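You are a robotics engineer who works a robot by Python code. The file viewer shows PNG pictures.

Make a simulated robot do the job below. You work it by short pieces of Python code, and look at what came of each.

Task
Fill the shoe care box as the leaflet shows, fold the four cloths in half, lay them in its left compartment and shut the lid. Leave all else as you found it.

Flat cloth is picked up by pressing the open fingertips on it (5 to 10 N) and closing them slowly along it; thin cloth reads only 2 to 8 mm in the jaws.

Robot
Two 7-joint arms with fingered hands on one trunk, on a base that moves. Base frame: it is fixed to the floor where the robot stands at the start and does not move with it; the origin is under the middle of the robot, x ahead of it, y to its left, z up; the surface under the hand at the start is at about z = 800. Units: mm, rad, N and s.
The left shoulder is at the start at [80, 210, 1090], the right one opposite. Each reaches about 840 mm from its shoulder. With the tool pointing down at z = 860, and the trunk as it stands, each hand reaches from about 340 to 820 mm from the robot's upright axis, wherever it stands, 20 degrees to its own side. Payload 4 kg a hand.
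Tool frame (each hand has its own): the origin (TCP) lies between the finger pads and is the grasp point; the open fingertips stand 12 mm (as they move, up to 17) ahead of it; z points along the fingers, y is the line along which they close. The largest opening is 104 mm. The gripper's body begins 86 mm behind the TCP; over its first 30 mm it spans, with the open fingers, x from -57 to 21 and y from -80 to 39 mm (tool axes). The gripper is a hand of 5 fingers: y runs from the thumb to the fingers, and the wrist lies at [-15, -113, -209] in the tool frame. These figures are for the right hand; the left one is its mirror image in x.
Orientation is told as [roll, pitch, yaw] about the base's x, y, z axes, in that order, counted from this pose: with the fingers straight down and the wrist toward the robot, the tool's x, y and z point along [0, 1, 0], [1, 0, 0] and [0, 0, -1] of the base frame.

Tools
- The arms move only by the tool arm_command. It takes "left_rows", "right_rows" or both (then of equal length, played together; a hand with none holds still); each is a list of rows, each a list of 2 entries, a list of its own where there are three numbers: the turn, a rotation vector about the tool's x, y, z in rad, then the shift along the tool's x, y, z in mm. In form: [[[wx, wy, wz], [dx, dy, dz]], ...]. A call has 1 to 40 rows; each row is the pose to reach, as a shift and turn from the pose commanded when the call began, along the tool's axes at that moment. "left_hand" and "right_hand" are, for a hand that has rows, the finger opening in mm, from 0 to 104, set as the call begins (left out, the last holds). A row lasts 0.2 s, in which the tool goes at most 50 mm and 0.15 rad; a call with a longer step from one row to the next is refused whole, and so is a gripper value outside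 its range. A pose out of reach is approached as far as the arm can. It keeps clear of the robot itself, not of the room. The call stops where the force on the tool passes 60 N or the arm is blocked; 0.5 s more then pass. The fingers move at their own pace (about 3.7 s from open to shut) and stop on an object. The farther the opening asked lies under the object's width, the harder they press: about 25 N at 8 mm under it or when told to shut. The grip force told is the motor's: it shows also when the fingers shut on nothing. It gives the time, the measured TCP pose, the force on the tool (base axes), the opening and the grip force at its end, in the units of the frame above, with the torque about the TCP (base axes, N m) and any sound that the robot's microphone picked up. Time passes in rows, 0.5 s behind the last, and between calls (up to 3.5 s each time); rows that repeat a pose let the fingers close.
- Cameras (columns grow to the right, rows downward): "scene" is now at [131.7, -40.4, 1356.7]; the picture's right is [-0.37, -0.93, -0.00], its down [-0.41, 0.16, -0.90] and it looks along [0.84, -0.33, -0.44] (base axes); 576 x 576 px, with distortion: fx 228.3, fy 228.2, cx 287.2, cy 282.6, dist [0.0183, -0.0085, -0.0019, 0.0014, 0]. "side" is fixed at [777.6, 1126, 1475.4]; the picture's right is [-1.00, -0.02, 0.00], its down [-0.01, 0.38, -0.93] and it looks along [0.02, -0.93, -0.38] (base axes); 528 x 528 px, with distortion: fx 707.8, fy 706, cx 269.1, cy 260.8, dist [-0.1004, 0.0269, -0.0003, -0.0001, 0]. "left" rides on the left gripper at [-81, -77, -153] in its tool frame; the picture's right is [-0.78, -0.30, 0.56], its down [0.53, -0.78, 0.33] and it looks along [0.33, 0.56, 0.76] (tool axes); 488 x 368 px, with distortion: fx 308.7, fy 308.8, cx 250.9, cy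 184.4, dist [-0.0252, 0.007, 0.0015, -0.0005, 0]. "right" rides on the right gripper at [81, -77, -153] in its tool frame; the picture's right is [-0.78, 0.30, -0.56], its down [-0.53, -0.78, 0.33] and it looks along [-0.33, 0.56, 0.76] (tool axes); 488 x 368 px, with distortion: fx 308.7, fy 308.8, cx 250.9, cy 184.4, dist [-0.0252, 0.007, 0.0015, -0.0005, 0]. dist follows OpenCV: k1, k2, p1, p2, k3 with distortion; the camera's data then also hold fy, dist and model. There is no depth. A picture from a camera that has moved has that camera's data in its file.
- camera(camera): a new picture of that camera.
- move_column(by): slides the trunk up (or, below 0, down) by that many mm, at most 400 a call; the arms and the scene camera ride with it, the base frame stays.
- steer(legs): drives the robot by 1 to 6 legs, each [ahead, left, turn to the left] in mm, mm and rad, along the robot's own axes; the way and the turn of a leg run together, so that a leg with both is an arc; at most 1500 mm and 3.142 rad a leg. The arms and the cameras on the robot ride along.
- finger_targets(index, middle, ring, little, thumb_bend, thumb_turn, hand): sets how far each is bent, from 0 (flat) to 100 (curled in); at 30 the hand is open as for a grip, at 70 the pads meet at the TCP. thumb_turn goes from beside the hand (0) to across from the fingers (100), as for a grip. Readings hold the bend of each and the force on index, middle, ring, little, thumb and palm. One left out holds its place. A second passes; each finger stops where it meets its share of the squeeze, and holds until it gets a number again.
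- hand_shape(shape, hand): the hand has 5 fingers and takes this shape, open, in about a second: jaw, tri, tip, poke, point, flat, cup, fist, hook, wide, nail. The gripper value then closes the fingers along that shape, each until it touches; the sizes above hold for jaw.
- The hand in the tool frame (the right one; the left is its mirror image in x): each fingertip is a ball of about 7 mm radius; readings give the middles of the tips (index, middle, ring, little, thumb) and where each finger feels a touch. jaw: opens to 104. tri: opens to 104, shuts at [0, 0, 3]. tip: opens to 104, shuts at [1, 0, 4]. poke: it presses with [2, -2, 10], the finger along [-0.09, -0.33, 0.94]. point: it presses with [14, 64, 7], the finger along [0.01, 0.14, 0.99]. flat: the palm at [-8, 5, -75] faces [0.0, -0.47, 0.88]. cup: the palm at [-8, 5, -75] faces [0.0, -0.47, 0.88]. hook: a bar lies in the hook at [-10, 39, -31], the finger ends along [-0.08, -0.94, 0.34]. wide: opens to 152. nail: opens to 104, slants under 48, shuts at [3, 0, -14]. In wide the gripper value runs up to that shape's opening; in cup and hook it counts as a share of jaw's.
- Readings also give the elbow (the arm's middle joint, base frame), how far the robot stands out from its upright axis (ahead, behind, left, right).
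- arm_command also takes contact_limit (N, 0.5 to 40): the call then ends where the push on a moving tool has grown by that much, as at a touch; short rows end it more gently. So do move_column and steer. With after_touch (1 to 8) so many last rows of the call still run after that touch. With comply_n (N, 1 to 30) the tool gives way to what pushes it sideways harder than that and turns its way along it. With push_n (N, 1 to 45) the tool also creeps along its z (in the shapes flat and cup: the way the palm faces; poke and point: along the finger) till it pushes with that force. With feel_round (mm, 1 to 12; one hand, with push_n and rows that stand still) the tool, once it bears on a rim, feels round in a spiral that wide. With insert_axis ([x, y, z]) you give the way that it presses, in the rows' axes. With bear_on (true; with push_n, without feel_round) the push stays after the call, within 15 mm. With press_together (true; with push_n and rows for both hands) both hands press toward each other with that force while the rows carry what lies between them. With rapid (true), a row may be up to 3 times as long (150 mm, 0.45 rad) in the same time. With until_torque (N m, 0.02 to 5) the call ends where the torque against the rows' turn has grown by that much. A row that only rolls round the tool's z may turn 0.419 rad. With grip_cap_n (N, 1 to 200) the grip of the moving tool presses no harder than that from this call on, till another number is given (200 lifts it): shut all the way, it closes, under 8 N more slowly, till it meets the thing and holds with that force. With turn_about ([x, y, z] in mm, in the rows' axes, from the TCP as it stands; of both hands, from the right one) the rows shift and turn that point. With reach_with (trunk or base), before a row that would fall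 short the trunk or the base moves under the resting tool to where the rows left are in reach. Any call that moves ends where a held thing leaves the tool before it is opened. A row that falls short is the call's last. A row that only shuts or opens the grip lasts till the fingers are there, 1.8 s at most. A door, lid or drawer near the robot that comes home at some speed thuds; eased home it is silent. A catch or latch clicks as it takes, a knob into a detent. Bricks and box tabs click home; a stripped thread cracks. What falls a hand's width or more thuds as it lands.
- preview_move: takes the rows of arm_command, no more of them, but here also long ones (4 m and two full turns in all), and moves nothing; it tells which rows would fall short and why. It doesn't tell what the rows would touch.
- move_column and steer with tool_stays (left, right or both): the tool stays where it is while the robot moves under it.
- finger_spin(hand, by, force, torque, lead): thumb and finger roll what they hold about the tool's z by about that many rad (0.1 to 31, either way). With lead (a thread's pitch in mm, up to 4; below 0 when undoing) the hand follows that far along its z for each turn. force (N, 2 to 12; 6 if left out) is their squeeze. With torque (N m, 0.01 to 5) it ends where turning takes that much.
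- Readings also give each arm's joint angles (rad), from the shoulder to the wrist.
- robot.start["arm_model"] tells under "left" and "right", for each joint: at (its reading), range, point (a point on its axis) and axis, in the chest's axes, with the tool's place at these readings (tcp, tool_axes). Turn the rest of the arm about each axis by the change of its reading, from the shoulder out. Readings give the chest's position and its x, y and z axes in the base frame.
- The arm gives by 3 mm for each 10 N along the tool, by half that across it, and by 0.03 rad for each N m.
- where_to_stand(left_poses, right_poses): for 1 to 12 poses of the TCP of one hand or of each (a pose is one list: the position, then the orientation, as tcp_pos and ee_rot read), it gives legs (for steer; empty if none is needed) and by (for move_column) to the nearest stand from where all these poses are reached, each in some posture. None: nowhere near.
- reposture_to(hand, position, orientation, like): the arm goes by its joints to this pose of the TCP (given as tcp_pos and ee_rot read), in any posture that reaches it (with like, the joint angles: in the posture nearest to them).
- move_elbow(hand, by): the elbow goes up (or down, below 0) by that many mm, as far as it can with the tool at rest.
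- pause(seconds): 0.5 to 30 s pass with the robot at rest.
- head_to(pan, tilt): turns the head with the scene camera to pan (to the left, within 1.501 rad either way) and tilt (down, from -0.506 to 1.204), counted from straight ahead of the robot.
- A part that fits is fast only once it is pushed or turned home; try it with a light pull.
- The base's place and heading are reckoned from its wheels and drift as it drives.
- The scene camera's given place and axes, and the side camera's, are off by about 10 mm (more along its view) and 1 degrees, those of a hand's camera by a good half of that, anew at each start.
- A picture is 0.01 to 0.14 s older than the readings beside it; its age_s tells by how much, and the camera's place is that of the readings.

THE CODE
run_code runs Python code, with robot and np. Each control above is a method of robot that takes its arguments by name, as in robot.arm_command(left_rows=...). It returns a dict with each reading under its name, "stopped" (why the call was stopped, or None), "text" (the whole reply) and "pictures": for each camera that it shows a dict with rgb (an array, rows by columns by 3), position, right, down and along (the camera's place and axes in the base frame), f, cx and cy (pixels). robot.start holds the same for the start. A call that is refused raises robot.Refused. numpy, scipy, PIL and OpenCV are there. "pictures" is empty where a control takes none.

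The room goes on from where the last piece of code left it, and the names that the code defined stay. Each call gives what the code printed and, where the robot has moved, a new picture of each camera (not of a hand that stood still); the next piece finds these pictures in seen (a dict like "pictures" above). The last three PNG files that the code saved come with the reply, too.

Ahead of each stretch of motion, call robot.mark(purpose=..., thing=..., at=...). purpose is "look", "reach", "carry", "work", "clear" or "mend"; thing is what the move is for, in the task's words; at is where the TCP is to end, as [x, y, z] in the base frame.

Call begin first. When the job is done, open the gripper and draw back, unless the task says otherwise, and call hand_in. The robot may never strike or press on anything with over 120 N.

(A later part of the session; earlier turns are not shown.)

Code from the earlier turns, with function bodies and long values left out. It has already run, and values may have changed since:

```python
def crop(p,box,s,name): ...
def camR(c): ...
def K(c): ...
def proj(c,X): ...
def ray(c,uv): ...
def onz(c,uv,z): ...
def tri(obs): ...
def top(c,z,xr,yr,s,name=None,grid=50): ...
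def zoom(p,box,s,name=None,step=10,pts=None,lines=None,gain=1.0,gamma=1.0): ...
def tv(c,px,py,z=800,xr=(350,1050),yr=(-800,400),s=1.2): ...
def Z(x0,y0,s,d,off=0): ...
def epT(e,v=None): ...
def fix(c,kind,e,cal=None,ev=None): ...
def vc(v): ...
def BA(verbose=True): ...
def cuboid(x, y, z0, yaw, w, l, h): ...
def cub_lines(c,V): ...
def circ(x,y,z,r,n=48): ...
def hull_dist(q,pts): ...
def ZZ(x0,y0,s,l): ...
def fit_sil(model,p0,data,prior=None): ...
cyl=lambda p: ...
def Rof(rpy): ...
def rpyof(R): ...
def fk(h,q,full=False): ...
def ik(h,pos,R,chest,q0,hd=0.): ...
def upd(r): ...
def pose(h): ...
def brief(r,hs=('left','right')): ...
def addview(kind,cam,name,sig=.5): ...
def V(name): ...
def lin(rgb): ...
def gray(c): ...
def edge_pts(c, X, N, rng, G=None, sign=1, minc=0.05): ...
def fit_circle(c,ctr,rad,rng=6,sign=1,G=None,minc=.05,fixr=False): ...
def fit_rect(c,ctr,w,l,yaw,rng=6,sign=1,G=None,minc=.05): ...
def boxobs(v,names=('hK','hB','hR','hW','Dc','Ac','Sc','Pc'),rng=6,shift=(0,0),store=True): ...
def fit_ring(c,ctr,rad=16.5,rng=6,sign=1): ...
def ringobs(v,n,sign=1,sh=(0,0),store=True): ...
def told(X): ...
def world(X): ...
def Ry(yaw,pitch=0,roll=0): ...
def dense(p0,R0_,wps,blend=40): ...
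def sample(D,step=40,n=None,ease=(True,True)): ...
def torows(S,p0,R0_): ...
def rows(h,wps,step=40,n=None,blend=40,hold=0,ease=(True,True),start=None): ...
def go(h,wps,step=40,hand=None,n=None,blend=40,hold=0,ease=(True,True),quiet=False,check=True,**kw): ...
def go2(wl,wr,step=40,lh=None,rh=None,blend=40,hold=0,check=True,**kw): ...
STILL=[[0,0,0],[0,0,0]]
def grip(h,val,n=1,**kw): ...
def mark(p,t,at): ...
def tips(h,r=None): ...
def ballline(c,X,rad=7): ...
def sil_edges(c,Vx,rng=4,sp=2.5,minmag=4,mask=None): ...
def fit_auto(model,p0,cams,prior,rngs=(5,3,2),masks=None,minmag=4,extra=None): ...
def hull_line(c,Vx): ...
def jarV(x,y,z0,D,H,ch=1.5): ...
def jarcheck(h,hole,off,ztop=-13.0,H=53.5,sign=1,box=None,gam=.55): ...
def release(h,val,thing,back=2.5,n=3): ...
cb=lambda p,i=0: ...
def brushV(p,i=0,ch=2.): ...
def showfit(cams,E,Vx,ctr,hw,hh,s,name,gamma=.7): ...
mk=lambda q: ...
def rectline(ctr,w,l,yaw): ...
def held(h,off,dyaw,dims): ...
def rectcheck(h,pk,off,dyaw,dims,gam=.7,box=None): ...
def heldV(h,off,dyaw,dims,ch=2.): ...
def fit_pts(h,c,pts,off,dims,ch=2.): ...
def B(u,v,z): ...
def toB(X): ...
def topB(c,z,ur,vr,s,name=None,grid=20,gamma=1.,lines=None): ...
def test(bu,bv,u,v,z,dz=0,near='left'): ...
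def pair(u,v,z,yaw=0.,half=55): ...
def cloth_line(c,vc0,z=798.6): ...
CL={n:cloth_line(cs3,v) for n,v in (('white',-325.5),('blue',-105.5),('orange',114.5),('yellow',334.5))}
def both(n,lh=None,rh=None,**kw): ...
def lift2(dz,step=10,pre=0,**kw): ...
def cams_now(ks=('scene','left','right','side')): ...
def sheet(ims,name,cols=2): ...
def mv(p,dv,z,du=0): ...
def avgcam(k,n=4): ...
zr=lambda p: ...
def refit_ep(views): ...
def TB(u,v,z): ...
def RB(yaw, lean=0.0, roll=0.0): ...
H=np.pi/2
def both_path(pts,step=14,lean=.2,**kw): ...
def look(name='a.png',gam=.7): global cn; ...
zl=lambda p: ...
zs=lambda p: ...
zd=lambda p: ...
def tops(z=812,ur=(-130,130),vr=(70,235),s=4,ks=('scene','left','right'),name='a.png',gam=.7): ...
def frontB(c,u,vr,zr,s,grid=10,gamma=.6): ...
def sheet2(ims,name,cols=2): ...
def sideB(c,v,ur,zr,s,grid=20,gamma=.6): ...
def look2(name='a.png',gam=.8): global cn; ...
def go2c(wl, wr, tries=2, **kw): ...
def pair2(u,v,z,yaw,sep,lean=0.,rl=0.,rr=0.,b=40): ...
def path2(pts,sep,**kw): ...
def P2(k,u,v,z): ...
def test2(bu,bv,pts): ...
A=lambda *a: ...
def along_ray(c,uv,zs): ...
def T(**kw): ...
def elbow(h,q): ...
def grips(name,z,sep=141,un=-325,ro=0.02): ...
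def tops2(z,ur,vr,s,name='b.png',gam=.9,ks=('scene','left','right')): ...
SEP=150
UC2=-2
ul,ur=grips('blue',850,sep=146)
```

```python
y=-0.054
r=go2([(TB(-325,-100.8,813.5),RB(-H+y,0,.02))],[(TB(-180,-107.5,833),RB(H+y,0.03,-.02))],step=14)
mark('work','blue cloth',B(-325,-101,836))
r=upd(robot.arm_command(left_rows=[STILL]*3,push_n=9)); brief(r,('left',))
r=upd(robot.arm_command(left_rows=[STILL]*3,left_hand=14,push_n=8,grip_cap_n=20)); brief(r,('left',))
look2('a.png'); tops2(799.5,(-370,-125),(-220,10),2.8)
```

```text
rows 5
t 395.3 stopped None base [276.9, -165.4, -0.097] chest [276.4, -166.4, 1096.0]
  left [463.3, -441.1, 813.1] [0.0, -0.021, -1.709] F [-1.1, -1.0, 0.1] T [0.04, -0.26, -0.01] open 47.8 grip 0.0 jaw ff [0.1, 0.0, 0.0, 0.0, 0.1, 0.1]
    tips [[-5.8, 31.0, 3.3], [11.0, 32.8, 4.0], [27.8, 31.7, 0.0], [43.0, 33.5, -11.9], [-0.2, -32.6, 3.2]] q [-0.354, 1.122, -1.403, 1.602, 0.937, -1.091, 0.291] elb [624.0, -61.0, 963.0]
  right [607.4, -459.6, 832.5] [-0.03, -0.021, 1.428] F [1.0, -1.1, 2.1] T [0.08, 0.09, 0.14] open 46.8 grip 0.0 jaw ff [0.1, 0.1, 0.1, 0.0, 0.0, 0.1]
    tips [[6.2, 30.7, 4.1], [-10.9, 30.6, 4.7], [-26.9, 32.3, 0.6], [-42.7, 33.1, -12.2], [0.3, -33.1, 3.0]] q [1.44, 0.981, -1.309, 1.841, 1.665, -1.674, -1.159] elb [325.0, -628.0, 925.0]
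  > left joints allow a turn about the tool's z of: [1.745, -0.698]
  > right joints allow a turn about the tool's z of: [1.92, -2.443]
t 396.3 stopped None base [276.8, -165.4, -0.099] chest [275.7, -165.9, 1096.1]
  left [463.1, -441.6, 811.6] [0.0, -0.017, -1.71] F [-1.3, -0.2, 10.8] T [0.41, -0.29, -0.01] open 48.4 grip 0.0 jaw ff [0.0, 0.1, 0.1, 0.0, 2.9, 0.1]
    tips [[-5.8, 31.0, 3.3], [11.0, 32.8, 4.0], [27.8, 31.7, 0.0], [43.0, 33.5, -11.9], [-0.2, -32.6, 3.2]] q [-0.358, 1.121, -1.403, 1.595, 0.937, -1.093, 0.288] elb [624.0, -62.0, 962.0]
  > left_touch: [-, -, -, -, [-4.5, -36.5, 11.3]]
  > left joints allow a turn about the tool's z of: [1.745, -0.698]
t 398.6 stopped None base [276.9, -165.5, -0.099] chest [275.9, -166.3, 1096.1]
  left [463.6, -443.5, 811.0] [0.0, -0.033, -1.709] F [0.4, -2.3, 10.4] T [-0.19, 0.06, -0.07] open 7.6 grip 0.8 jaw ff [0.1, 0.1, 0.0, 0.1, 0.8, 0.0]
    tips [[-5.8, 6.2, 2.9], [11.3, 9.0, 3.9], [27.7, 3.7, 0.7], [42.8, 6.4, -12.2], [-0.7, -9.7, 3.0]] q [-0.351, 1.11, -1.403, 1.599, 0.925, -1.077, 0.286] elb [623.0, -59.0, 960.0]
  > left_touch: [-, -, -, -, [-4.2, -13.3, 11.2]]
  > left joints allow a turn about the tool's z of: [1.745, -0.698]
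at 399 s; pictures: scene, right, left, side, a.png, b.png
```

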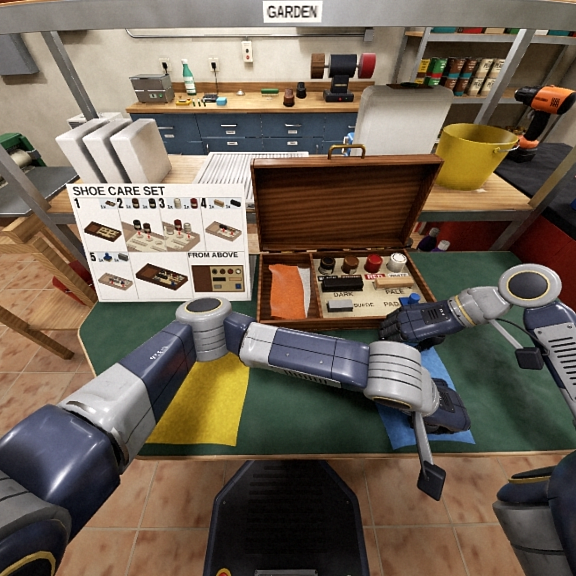

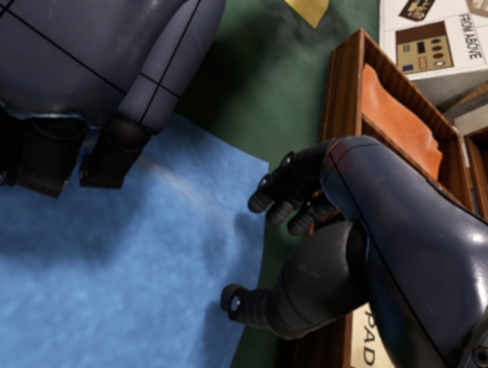

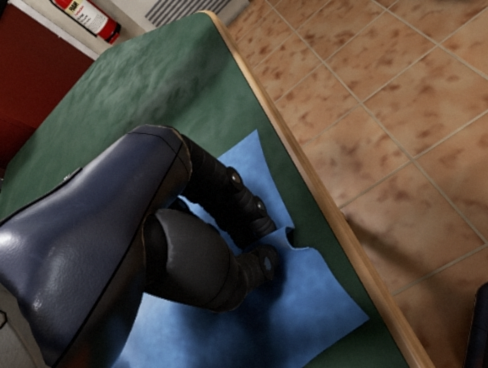

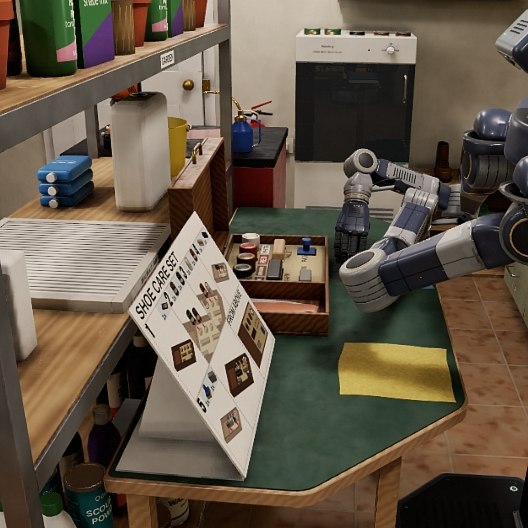

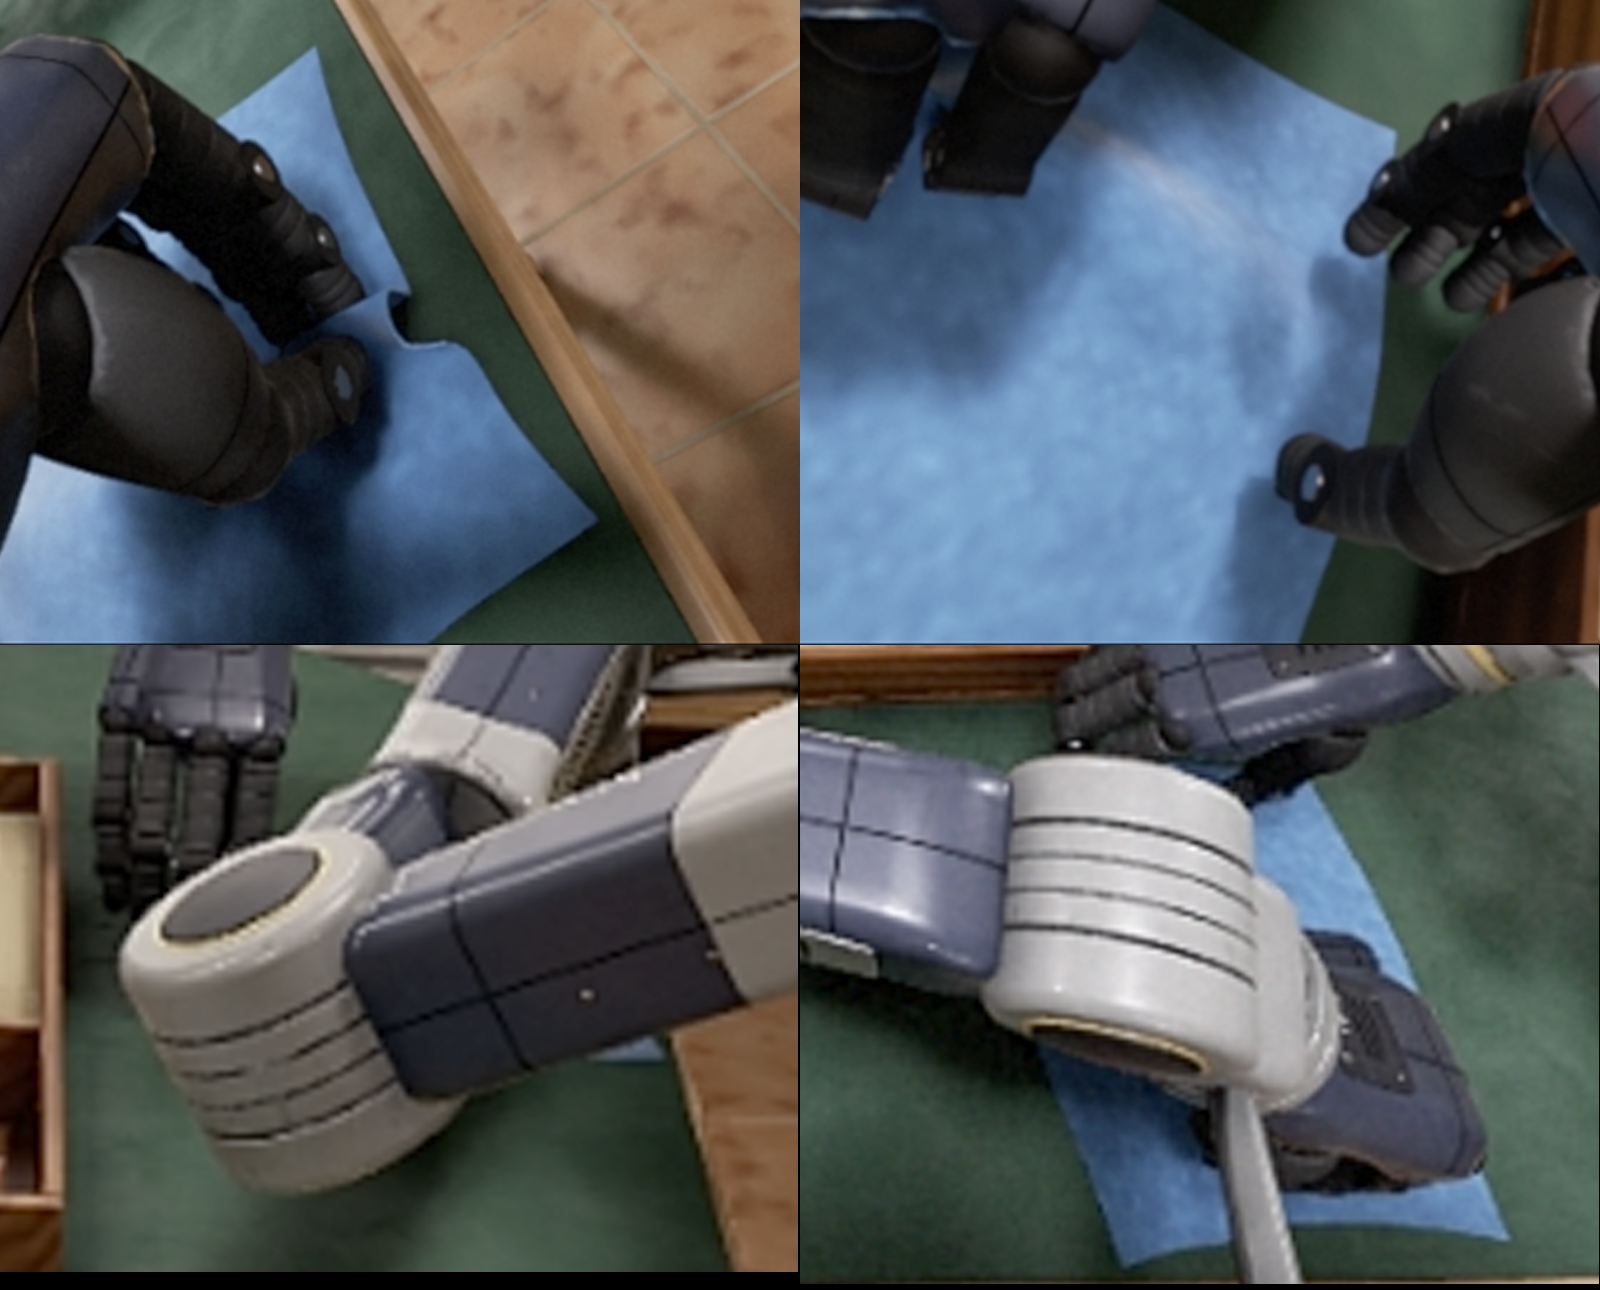

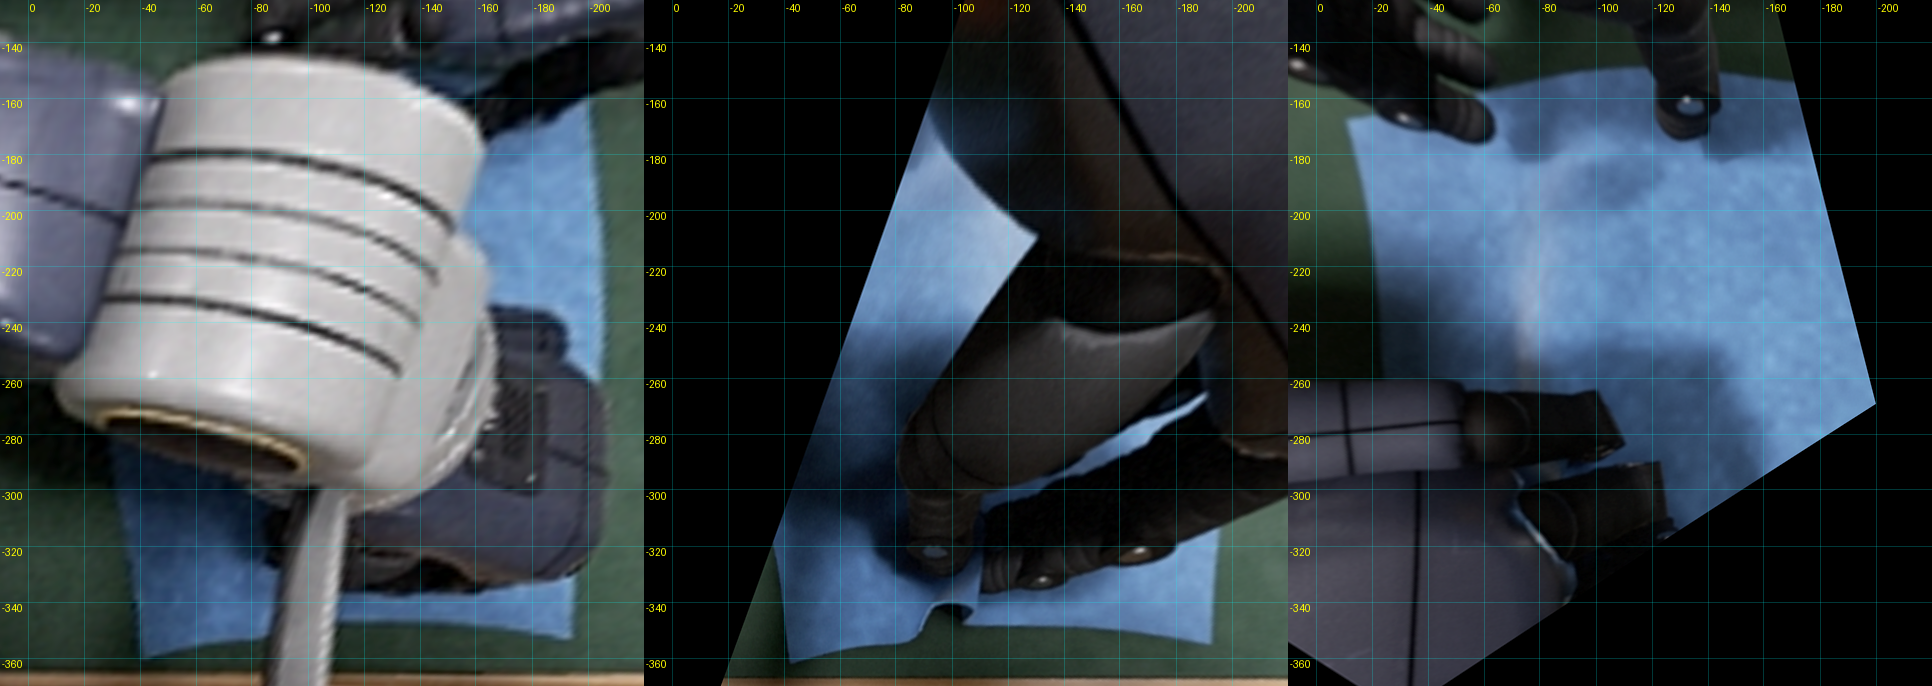

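```python
mark('mend','blue cloth',B(-325,-114,812))
rr=[[[0,0,0],[0,12*(i+1)/5,0]] for i in range(5)]
r=upd(robot.arm_command(left_rows=rr,left_hand=32,push_n=6)); brief(r,('left',))
look2('a.png'); tops2(799.5,(-370,-125),(-220,10),2.8)
print(toB(world(pose('left')[0])))
```

```text
t 400.1 stopped None base [276.9, -165.4, -0.097] chest [276.2, -166.3, 1096.0]
  left [461.7, -453.7, 810.6] [0.0, -0.023, -1.709] F [-1.1, -1.4, 4.4] T [-0.08, 0.12, 0.04] open 28.8 grip 6.6 jaw ff [0.1, 0.0, 0.1, 0.1, 0.1, 0.1]
    tips [[-5.9, 21.7, 2.5], [10.9, 21.0, 3.4], [27.3, 21.0, 0.3], [42.6, 23.5, -11.7], [-1.4, -10.6, 0.6]] q [-0.394, 1.122, -1.388, 1.552, 0.934, -1.079, 0.283] elb [620.0, -71.0, 962.0]
  > left joints allow a turn about the tool's z of: [1.571, -0.698]
[-325.6 -113.6  810.6]
at 401 s; pictures: scene, left, side, a.png, b.png
```

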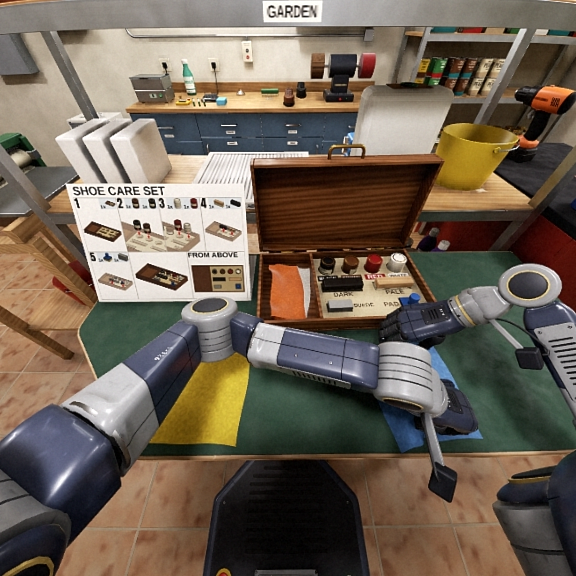

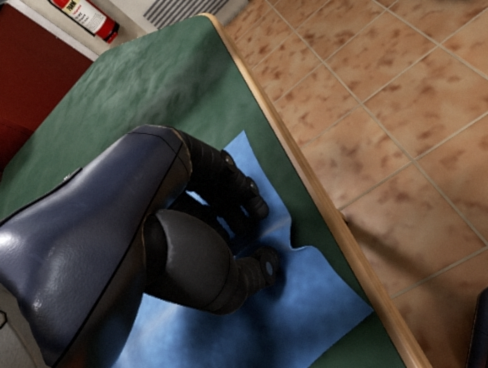

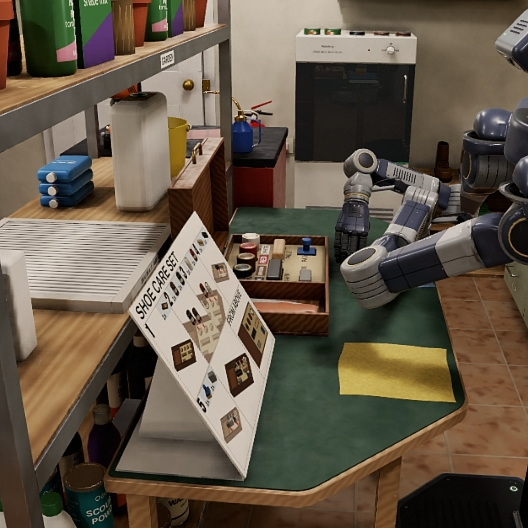

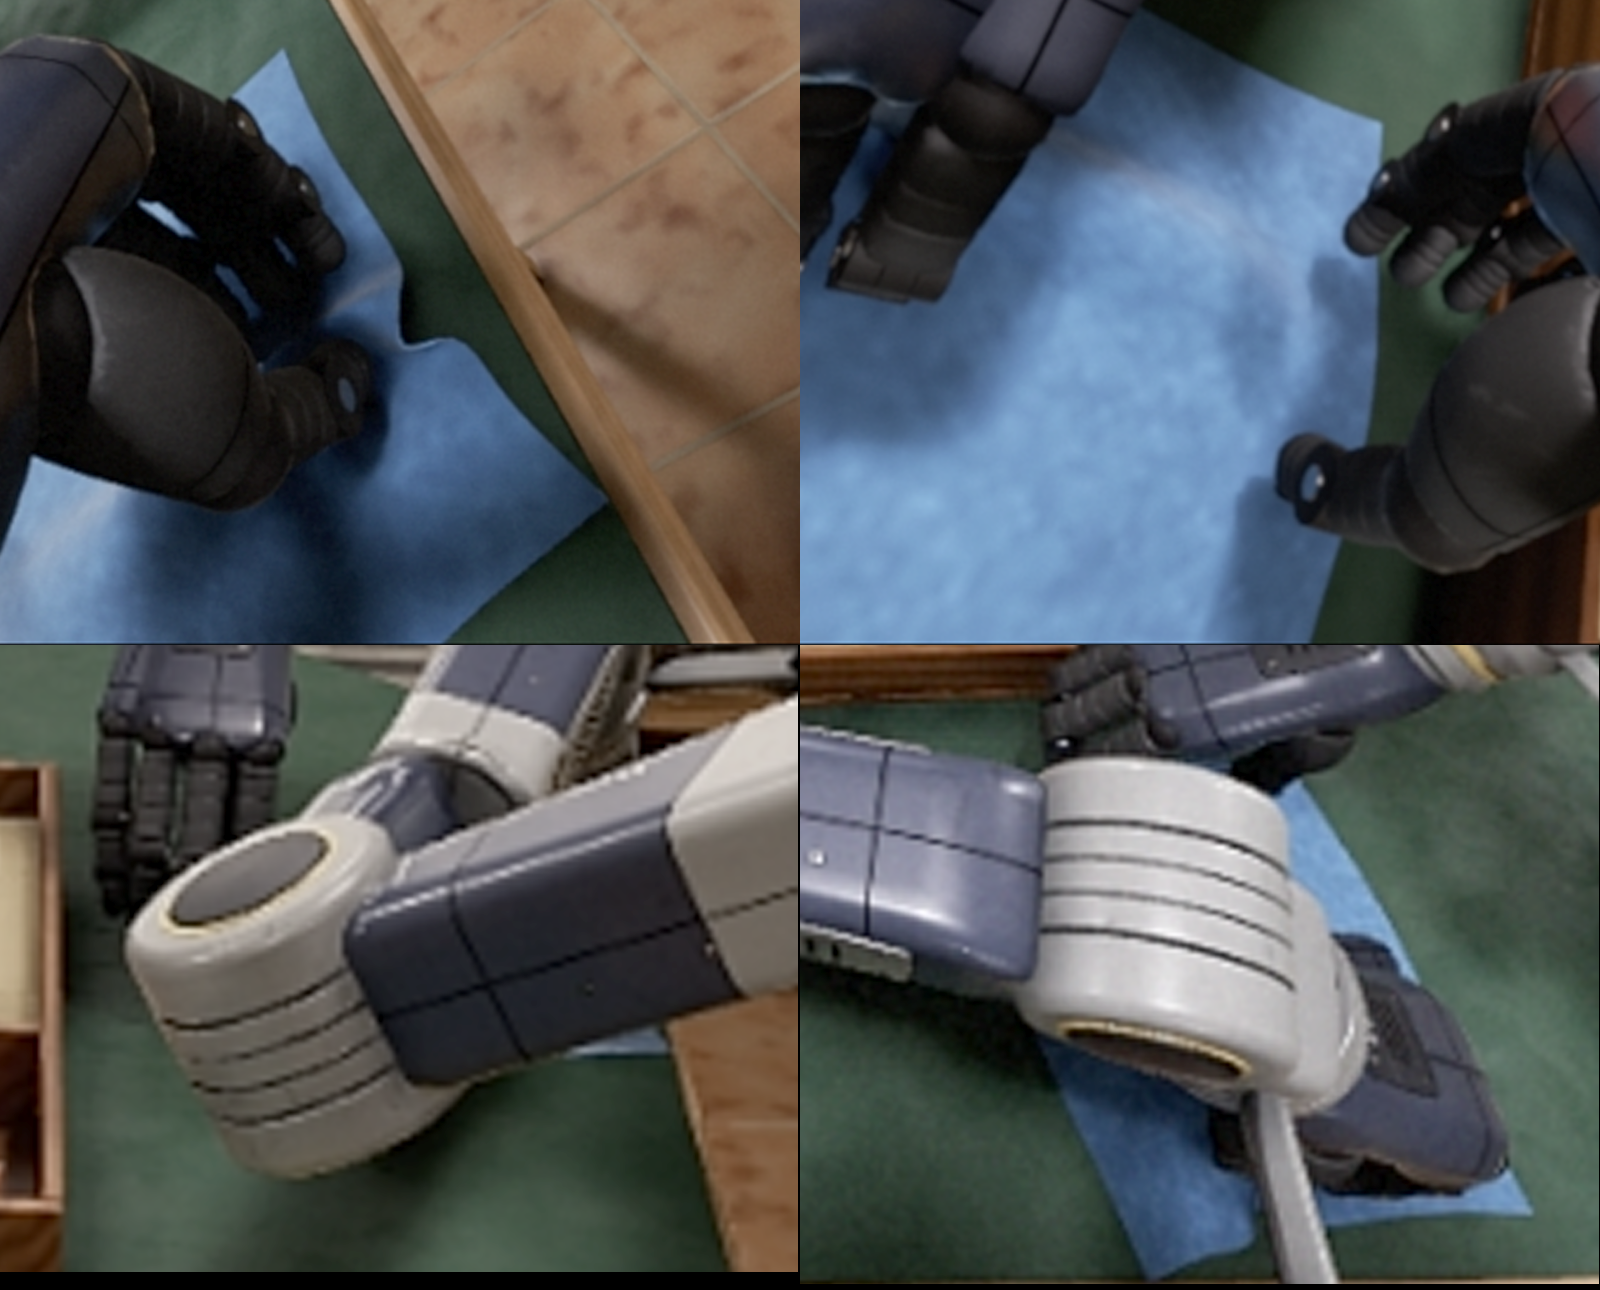

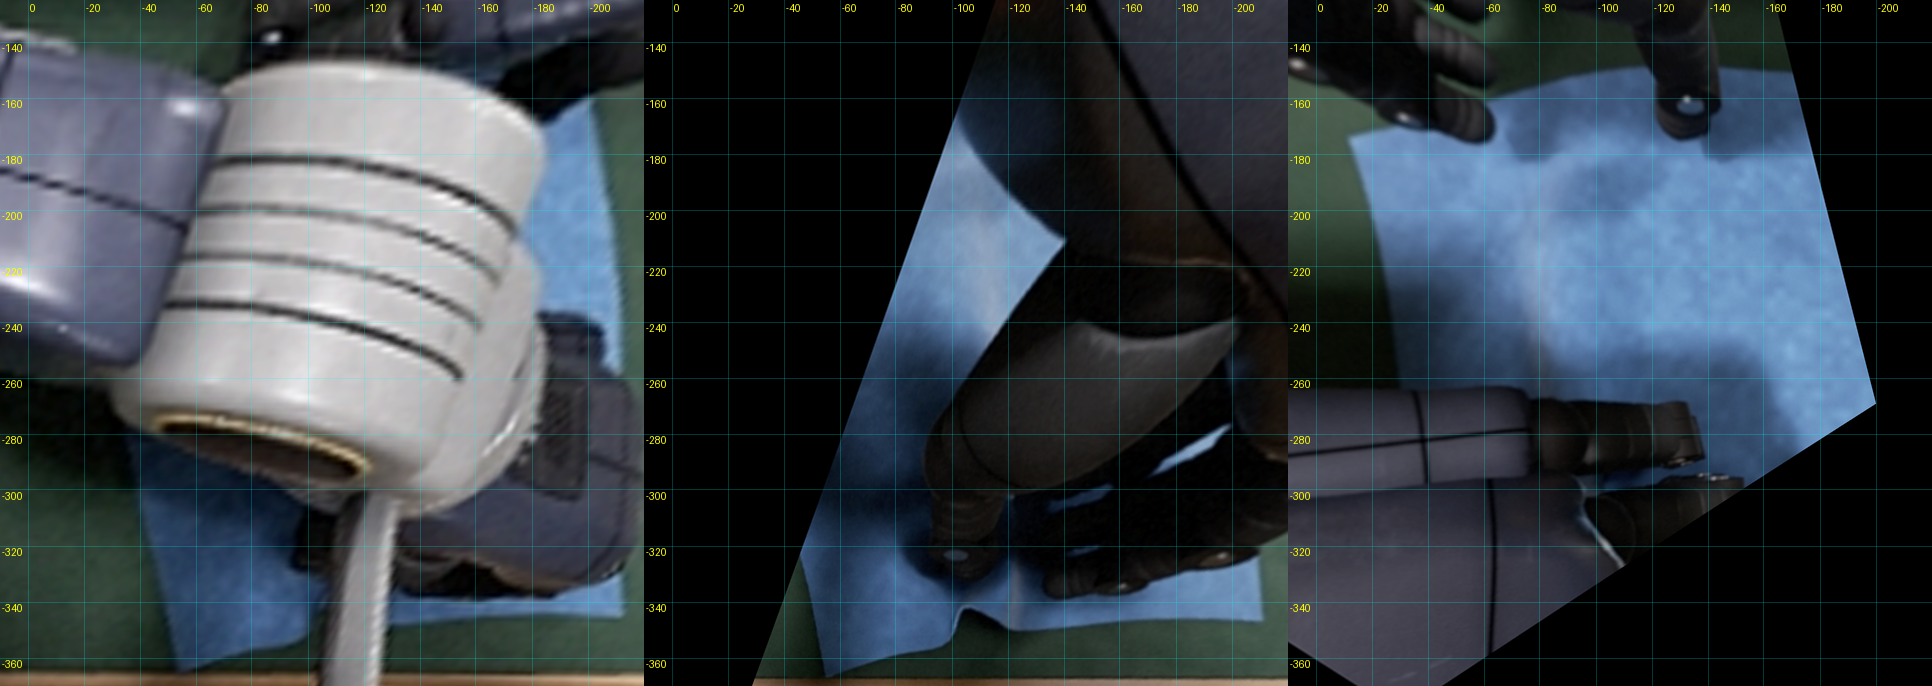

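```python
y=-0.054
r=go('left',[(TB(-325.5,-113.6,822),RB(-H+y,0,0.0))],n=3)
r=go('left',[(TB(-326,-128,820),RB(-H+y,0,-.005))],n=4,hand=38,hold=1)
look2('a.png'); tops2(799.5,(-370,-125),(-230,0),2.8)
print(toB(world(pose('left')[0])))
```

```text
rows 3
t 401.7 stopped None base [276.9, -165.4, -0.097] chest [276.2, -166.5, 1096.0]
  left [461.7, -452.8, 819.7] [0.002, 0.005, -1.709] F [-0.6, 0.2, -1.5] T [-0.2, -0.02, -0.12] open 29.2 grip 0.1 jaw ff [0.1, 0.0, 0.1, 0.0, 0.1, 0.0]
    tips [[-6.2, 22.6, 3.4], [11.2, 22.8, 3.8], [27.3, 23.0, 0.1], [42.8, 25.3, -12.3], [-0.1, -22.9, 2.6]] q [-0.414, 1.152, -1.37, 1.545, 0.963, -1.124, 0.286] elb [621.0, -77.0, 970.0]
  > left joints allow a turn about the tool's z of: [1.571, -0.524]
rows 5
t 402.8 stopped None base [276.9, -165.4, -0.097] chest [276.2, -166.6, 1096.0]
  left [460.6, -468.5, 820.3] [0.002, 0.004, -1.707] F [-1.3, 1.3, 0.7] T [-0.11, -0.18, -0.01] open 35.8 grip 0.0 jaw ff [0.1, 0.1, 0.1, 0.0, 0.0, 0.0]
    tips [[-6.3, 25.1, 3.8], [10.9, 25.9, 3.2], [26.9, 26.3, -0.5], [43.2, 28.0, -13.0], [-0.5, -27.5, 2.6]] q [-0.464, 1.164, -1.351, 1.48, 0.972, -1.114, 0.272] elb [616.1, -91.0, 974.0]
  > left joints allow a turn about the tool's z of: [1.396, -0.524]
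[-325.5 -128.5  820.3]
at 403 s; pictures: scene, left, side, a.png, b.png
```

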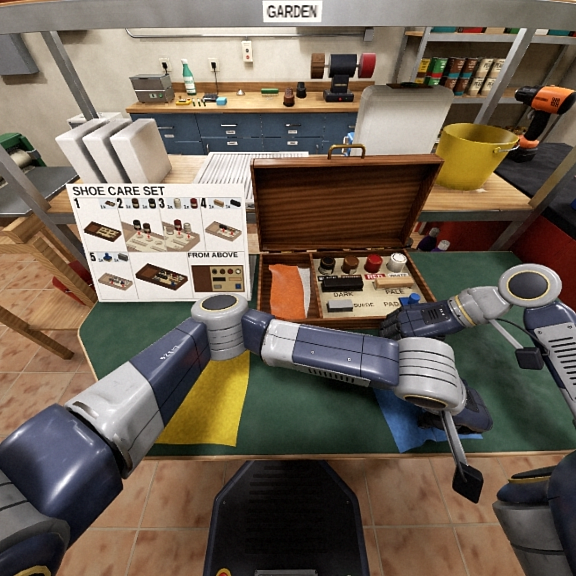

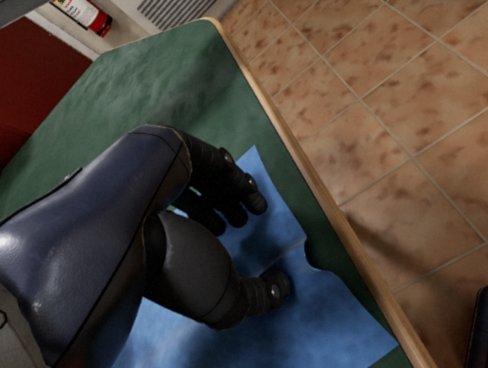

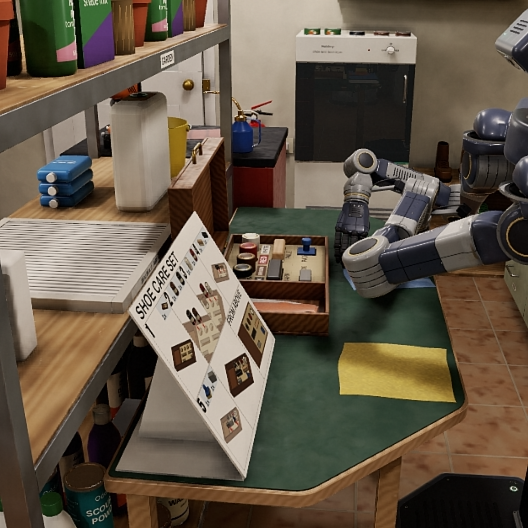

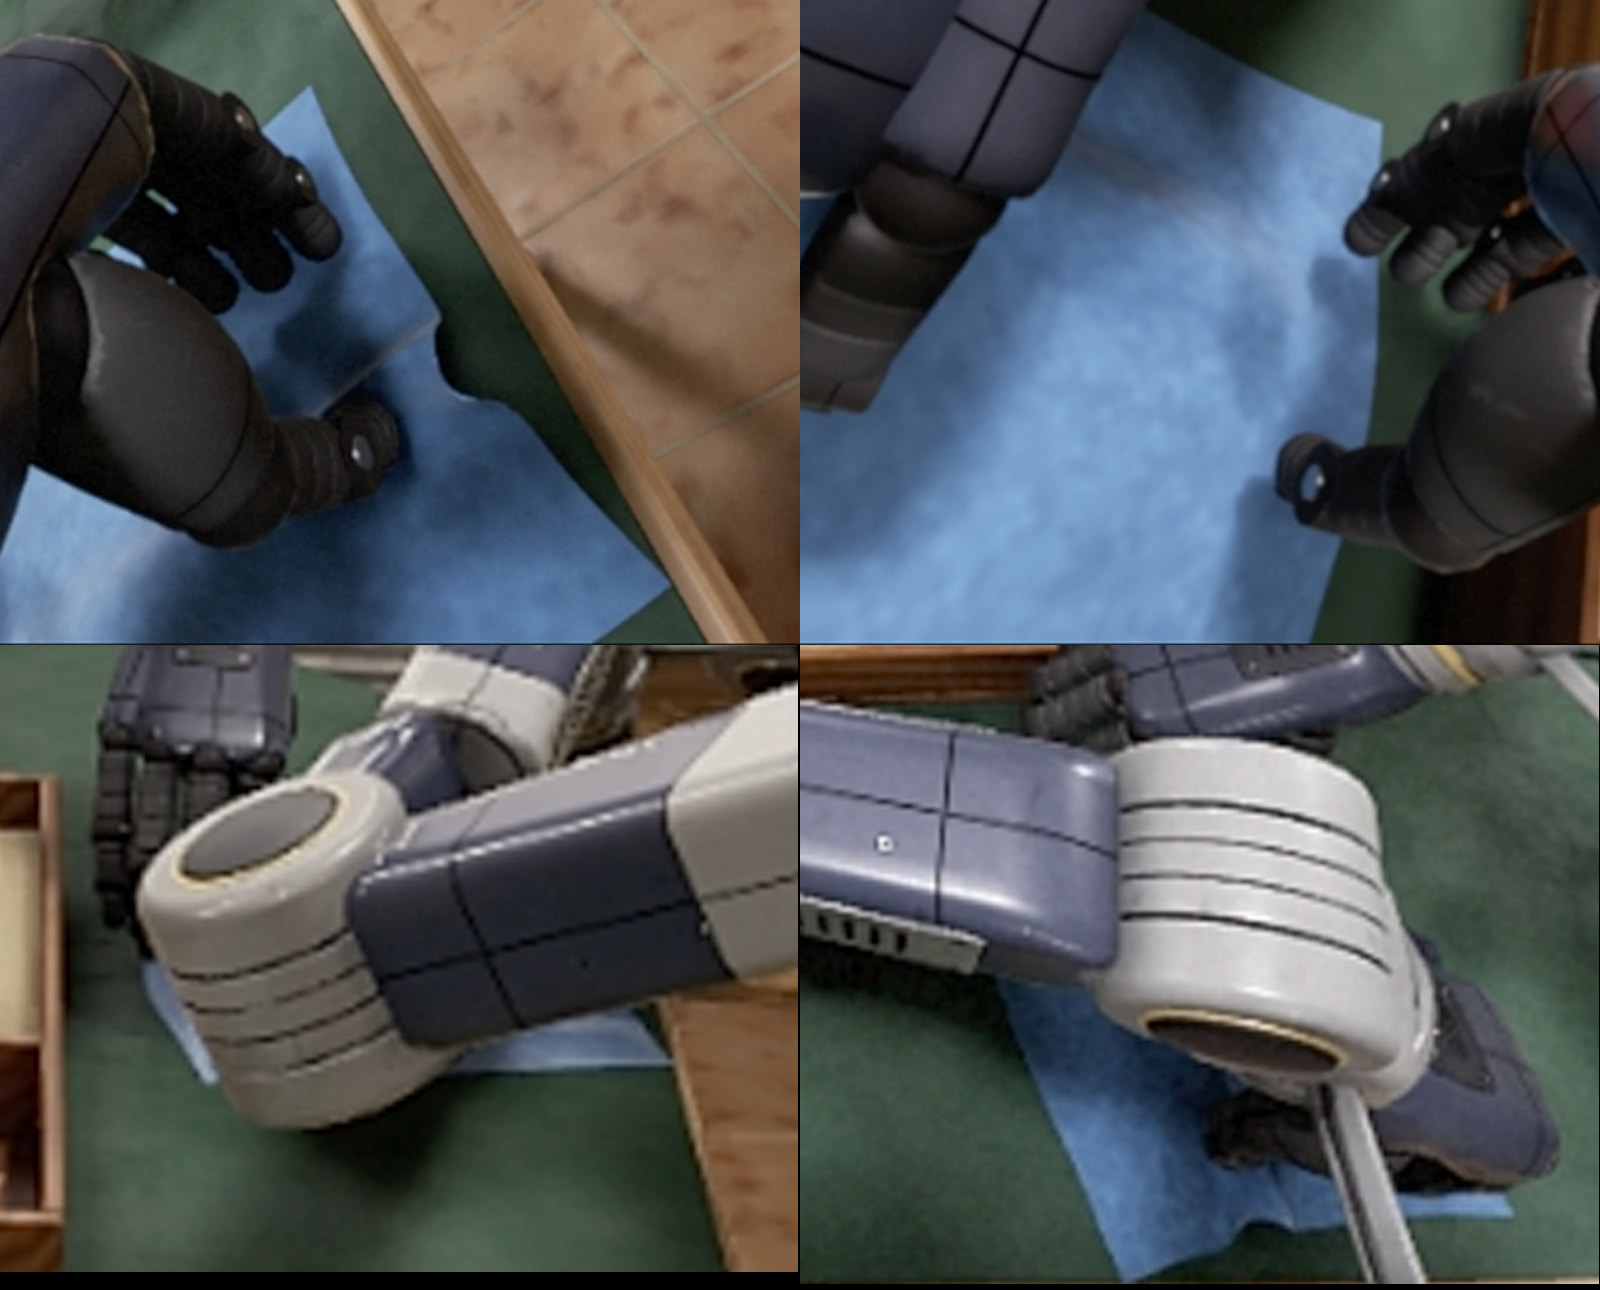

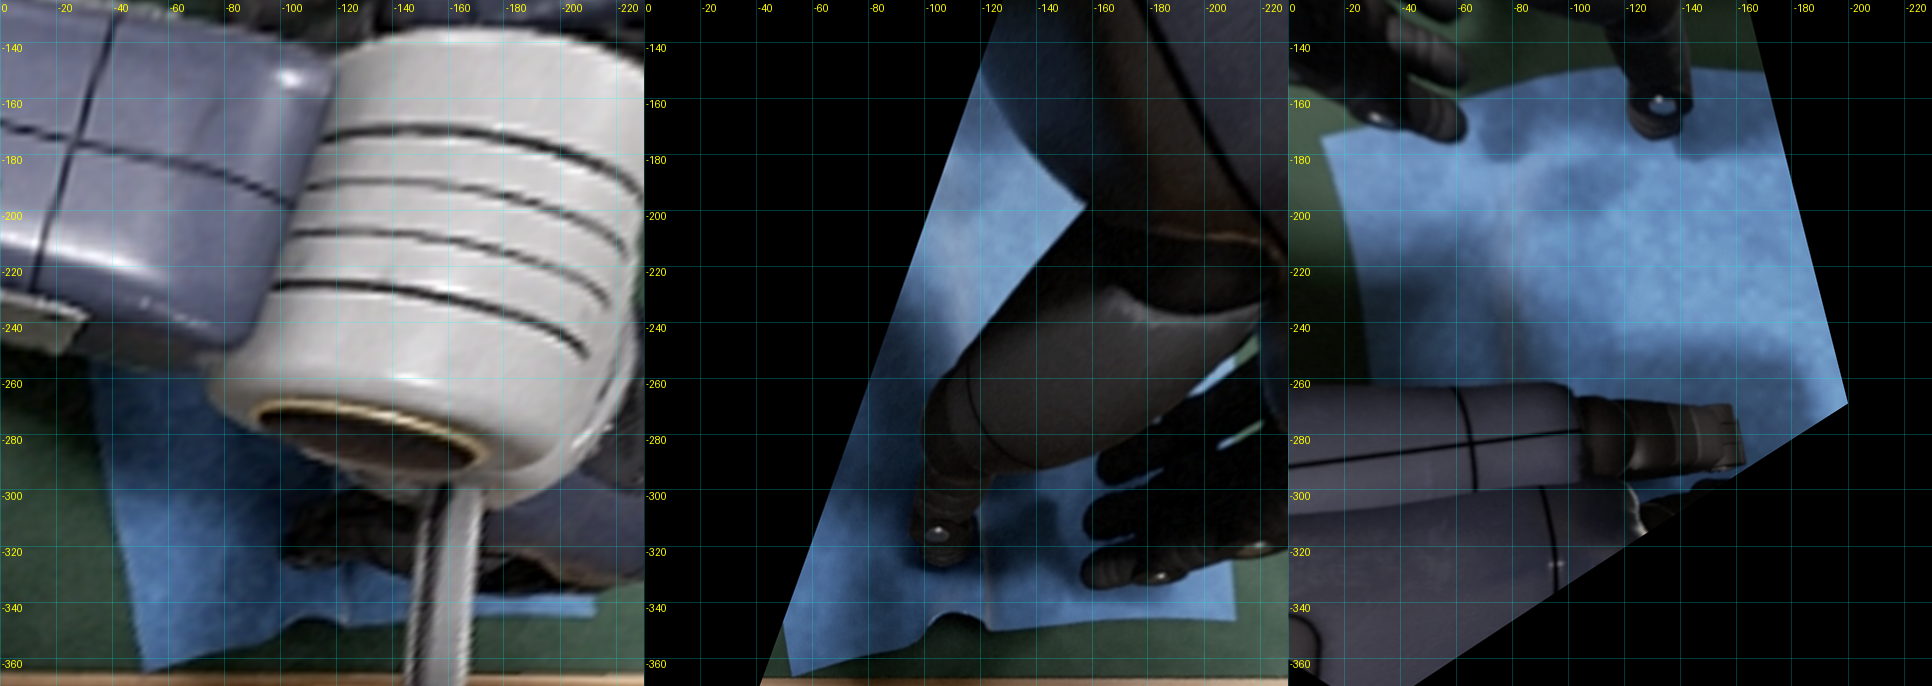

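```python
r=go('left',[(TB(-326,-127.5,813.3),RB(-H+y,0,-.005))],n=3)
mark('work','blue cloth',B(-326,-127,830))
r=upd(robot.arm_command(left_rows=[STILL]*3,push_n=8)); brief(r,('left',))
r=upd(robot.arm_command(left_rows=[STILL]*3,left_hand=14,push_n=7,grip_cap_n=20)); brief(r,('left',))
look2('a.png'); tops2(799.5,(-370,-125),(-230,0),2.8)
print(toB(world(pose('left')[0])))
```

```text
rows 3
t 403.6 stopped None base [276.9, -165.4, -0.099] chest [276.2, -166.6, 1096.0]
  left [459.8, -467.9, 812.7] [0.002, 0.005, -1.709] F [-1.3, -0.9, 0.0] T [0.13, -0.27, 0.04] open 35.8 grip 0.1 jaw ff [0.0, 0.0, 0.0, 0.1, 0.0, 0.0]
    tips [[-6.3, 25.1, 3.8], [10.9, 25.9, 3.2], [26.9, 26.3, -0.5], [43.2, 28.0, -13.0], [-0.5, -27.5, 2.6]] q [-0.463, 1.148, -1.361, 1.478, 0.958, -1.101, 0.271] elb [615.0, -89.0, 969.0]
  > left joints allow a turn about the tool's z of: [1.396, -0.524]
t 404.7 stopped None base [276.9, -165.4, -0.097] chest [275.9, -166.0, 1096.1]
  left [459.9, -468.2, 811.7] [0.002, -0.002, -1.707] F [0.1, -0.7, 8.0] T [0.1, -0.18, 0.02] open 37.6 grip 0.0 jaw ff [0.0, 0.0, 0.0, 0.0, 2.0, 0.1]
    tips [[-6.3, 25.1, 3.8], [10.9, 25.9, 3.2], [26.9, 26.3, -0.5], [43.2, 28.0, -13.0], [-0.5, -27.5, 2.6]] q [-0.461, 1.143, -1.361, 1.478, 0.953, -1.093, 0.271] elb [614.0, -88.0, 968.0]
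  > left_touch: [-, -, -, -, [-2.4, -31.2, 11.9]]
  > left joints allow a turn about the tool's z of: [1.396, -0.524]
t 406.2 stopped None base [276.9, -165.4, -0.099] chest [276.0, -166.5, 1096.1]
  left [459.9, -468.8, 810.3] [0.002, -0.004, -1.707] F [-1.7, -3.4, 6.6] T [0.17, -0.32, 0.06] open 10.6 grip 3.1 jaw ff [0.1, 0.0, 0.1, 0.0, 0.0, 0.1]
    tips [[-6.6, 10.4, 1.4], [10.8, 8.9, 2.7], [26.0, 8.3, 0.5], [43.2, 9.7, -12.5], [-0.8, -3.6, -1.1]] q [-0.459, 1.138, -1.361, 1.478, 0.948, -1.089, 0.269] elb [614.0, -88.0, 967.0]
  > left joints allow a turn about the tool's z of: [1.396, -0.524]
[-326.2 -128.8  810.3]
at 406 s; pictures: scene, left, side, a.png, b.png
```

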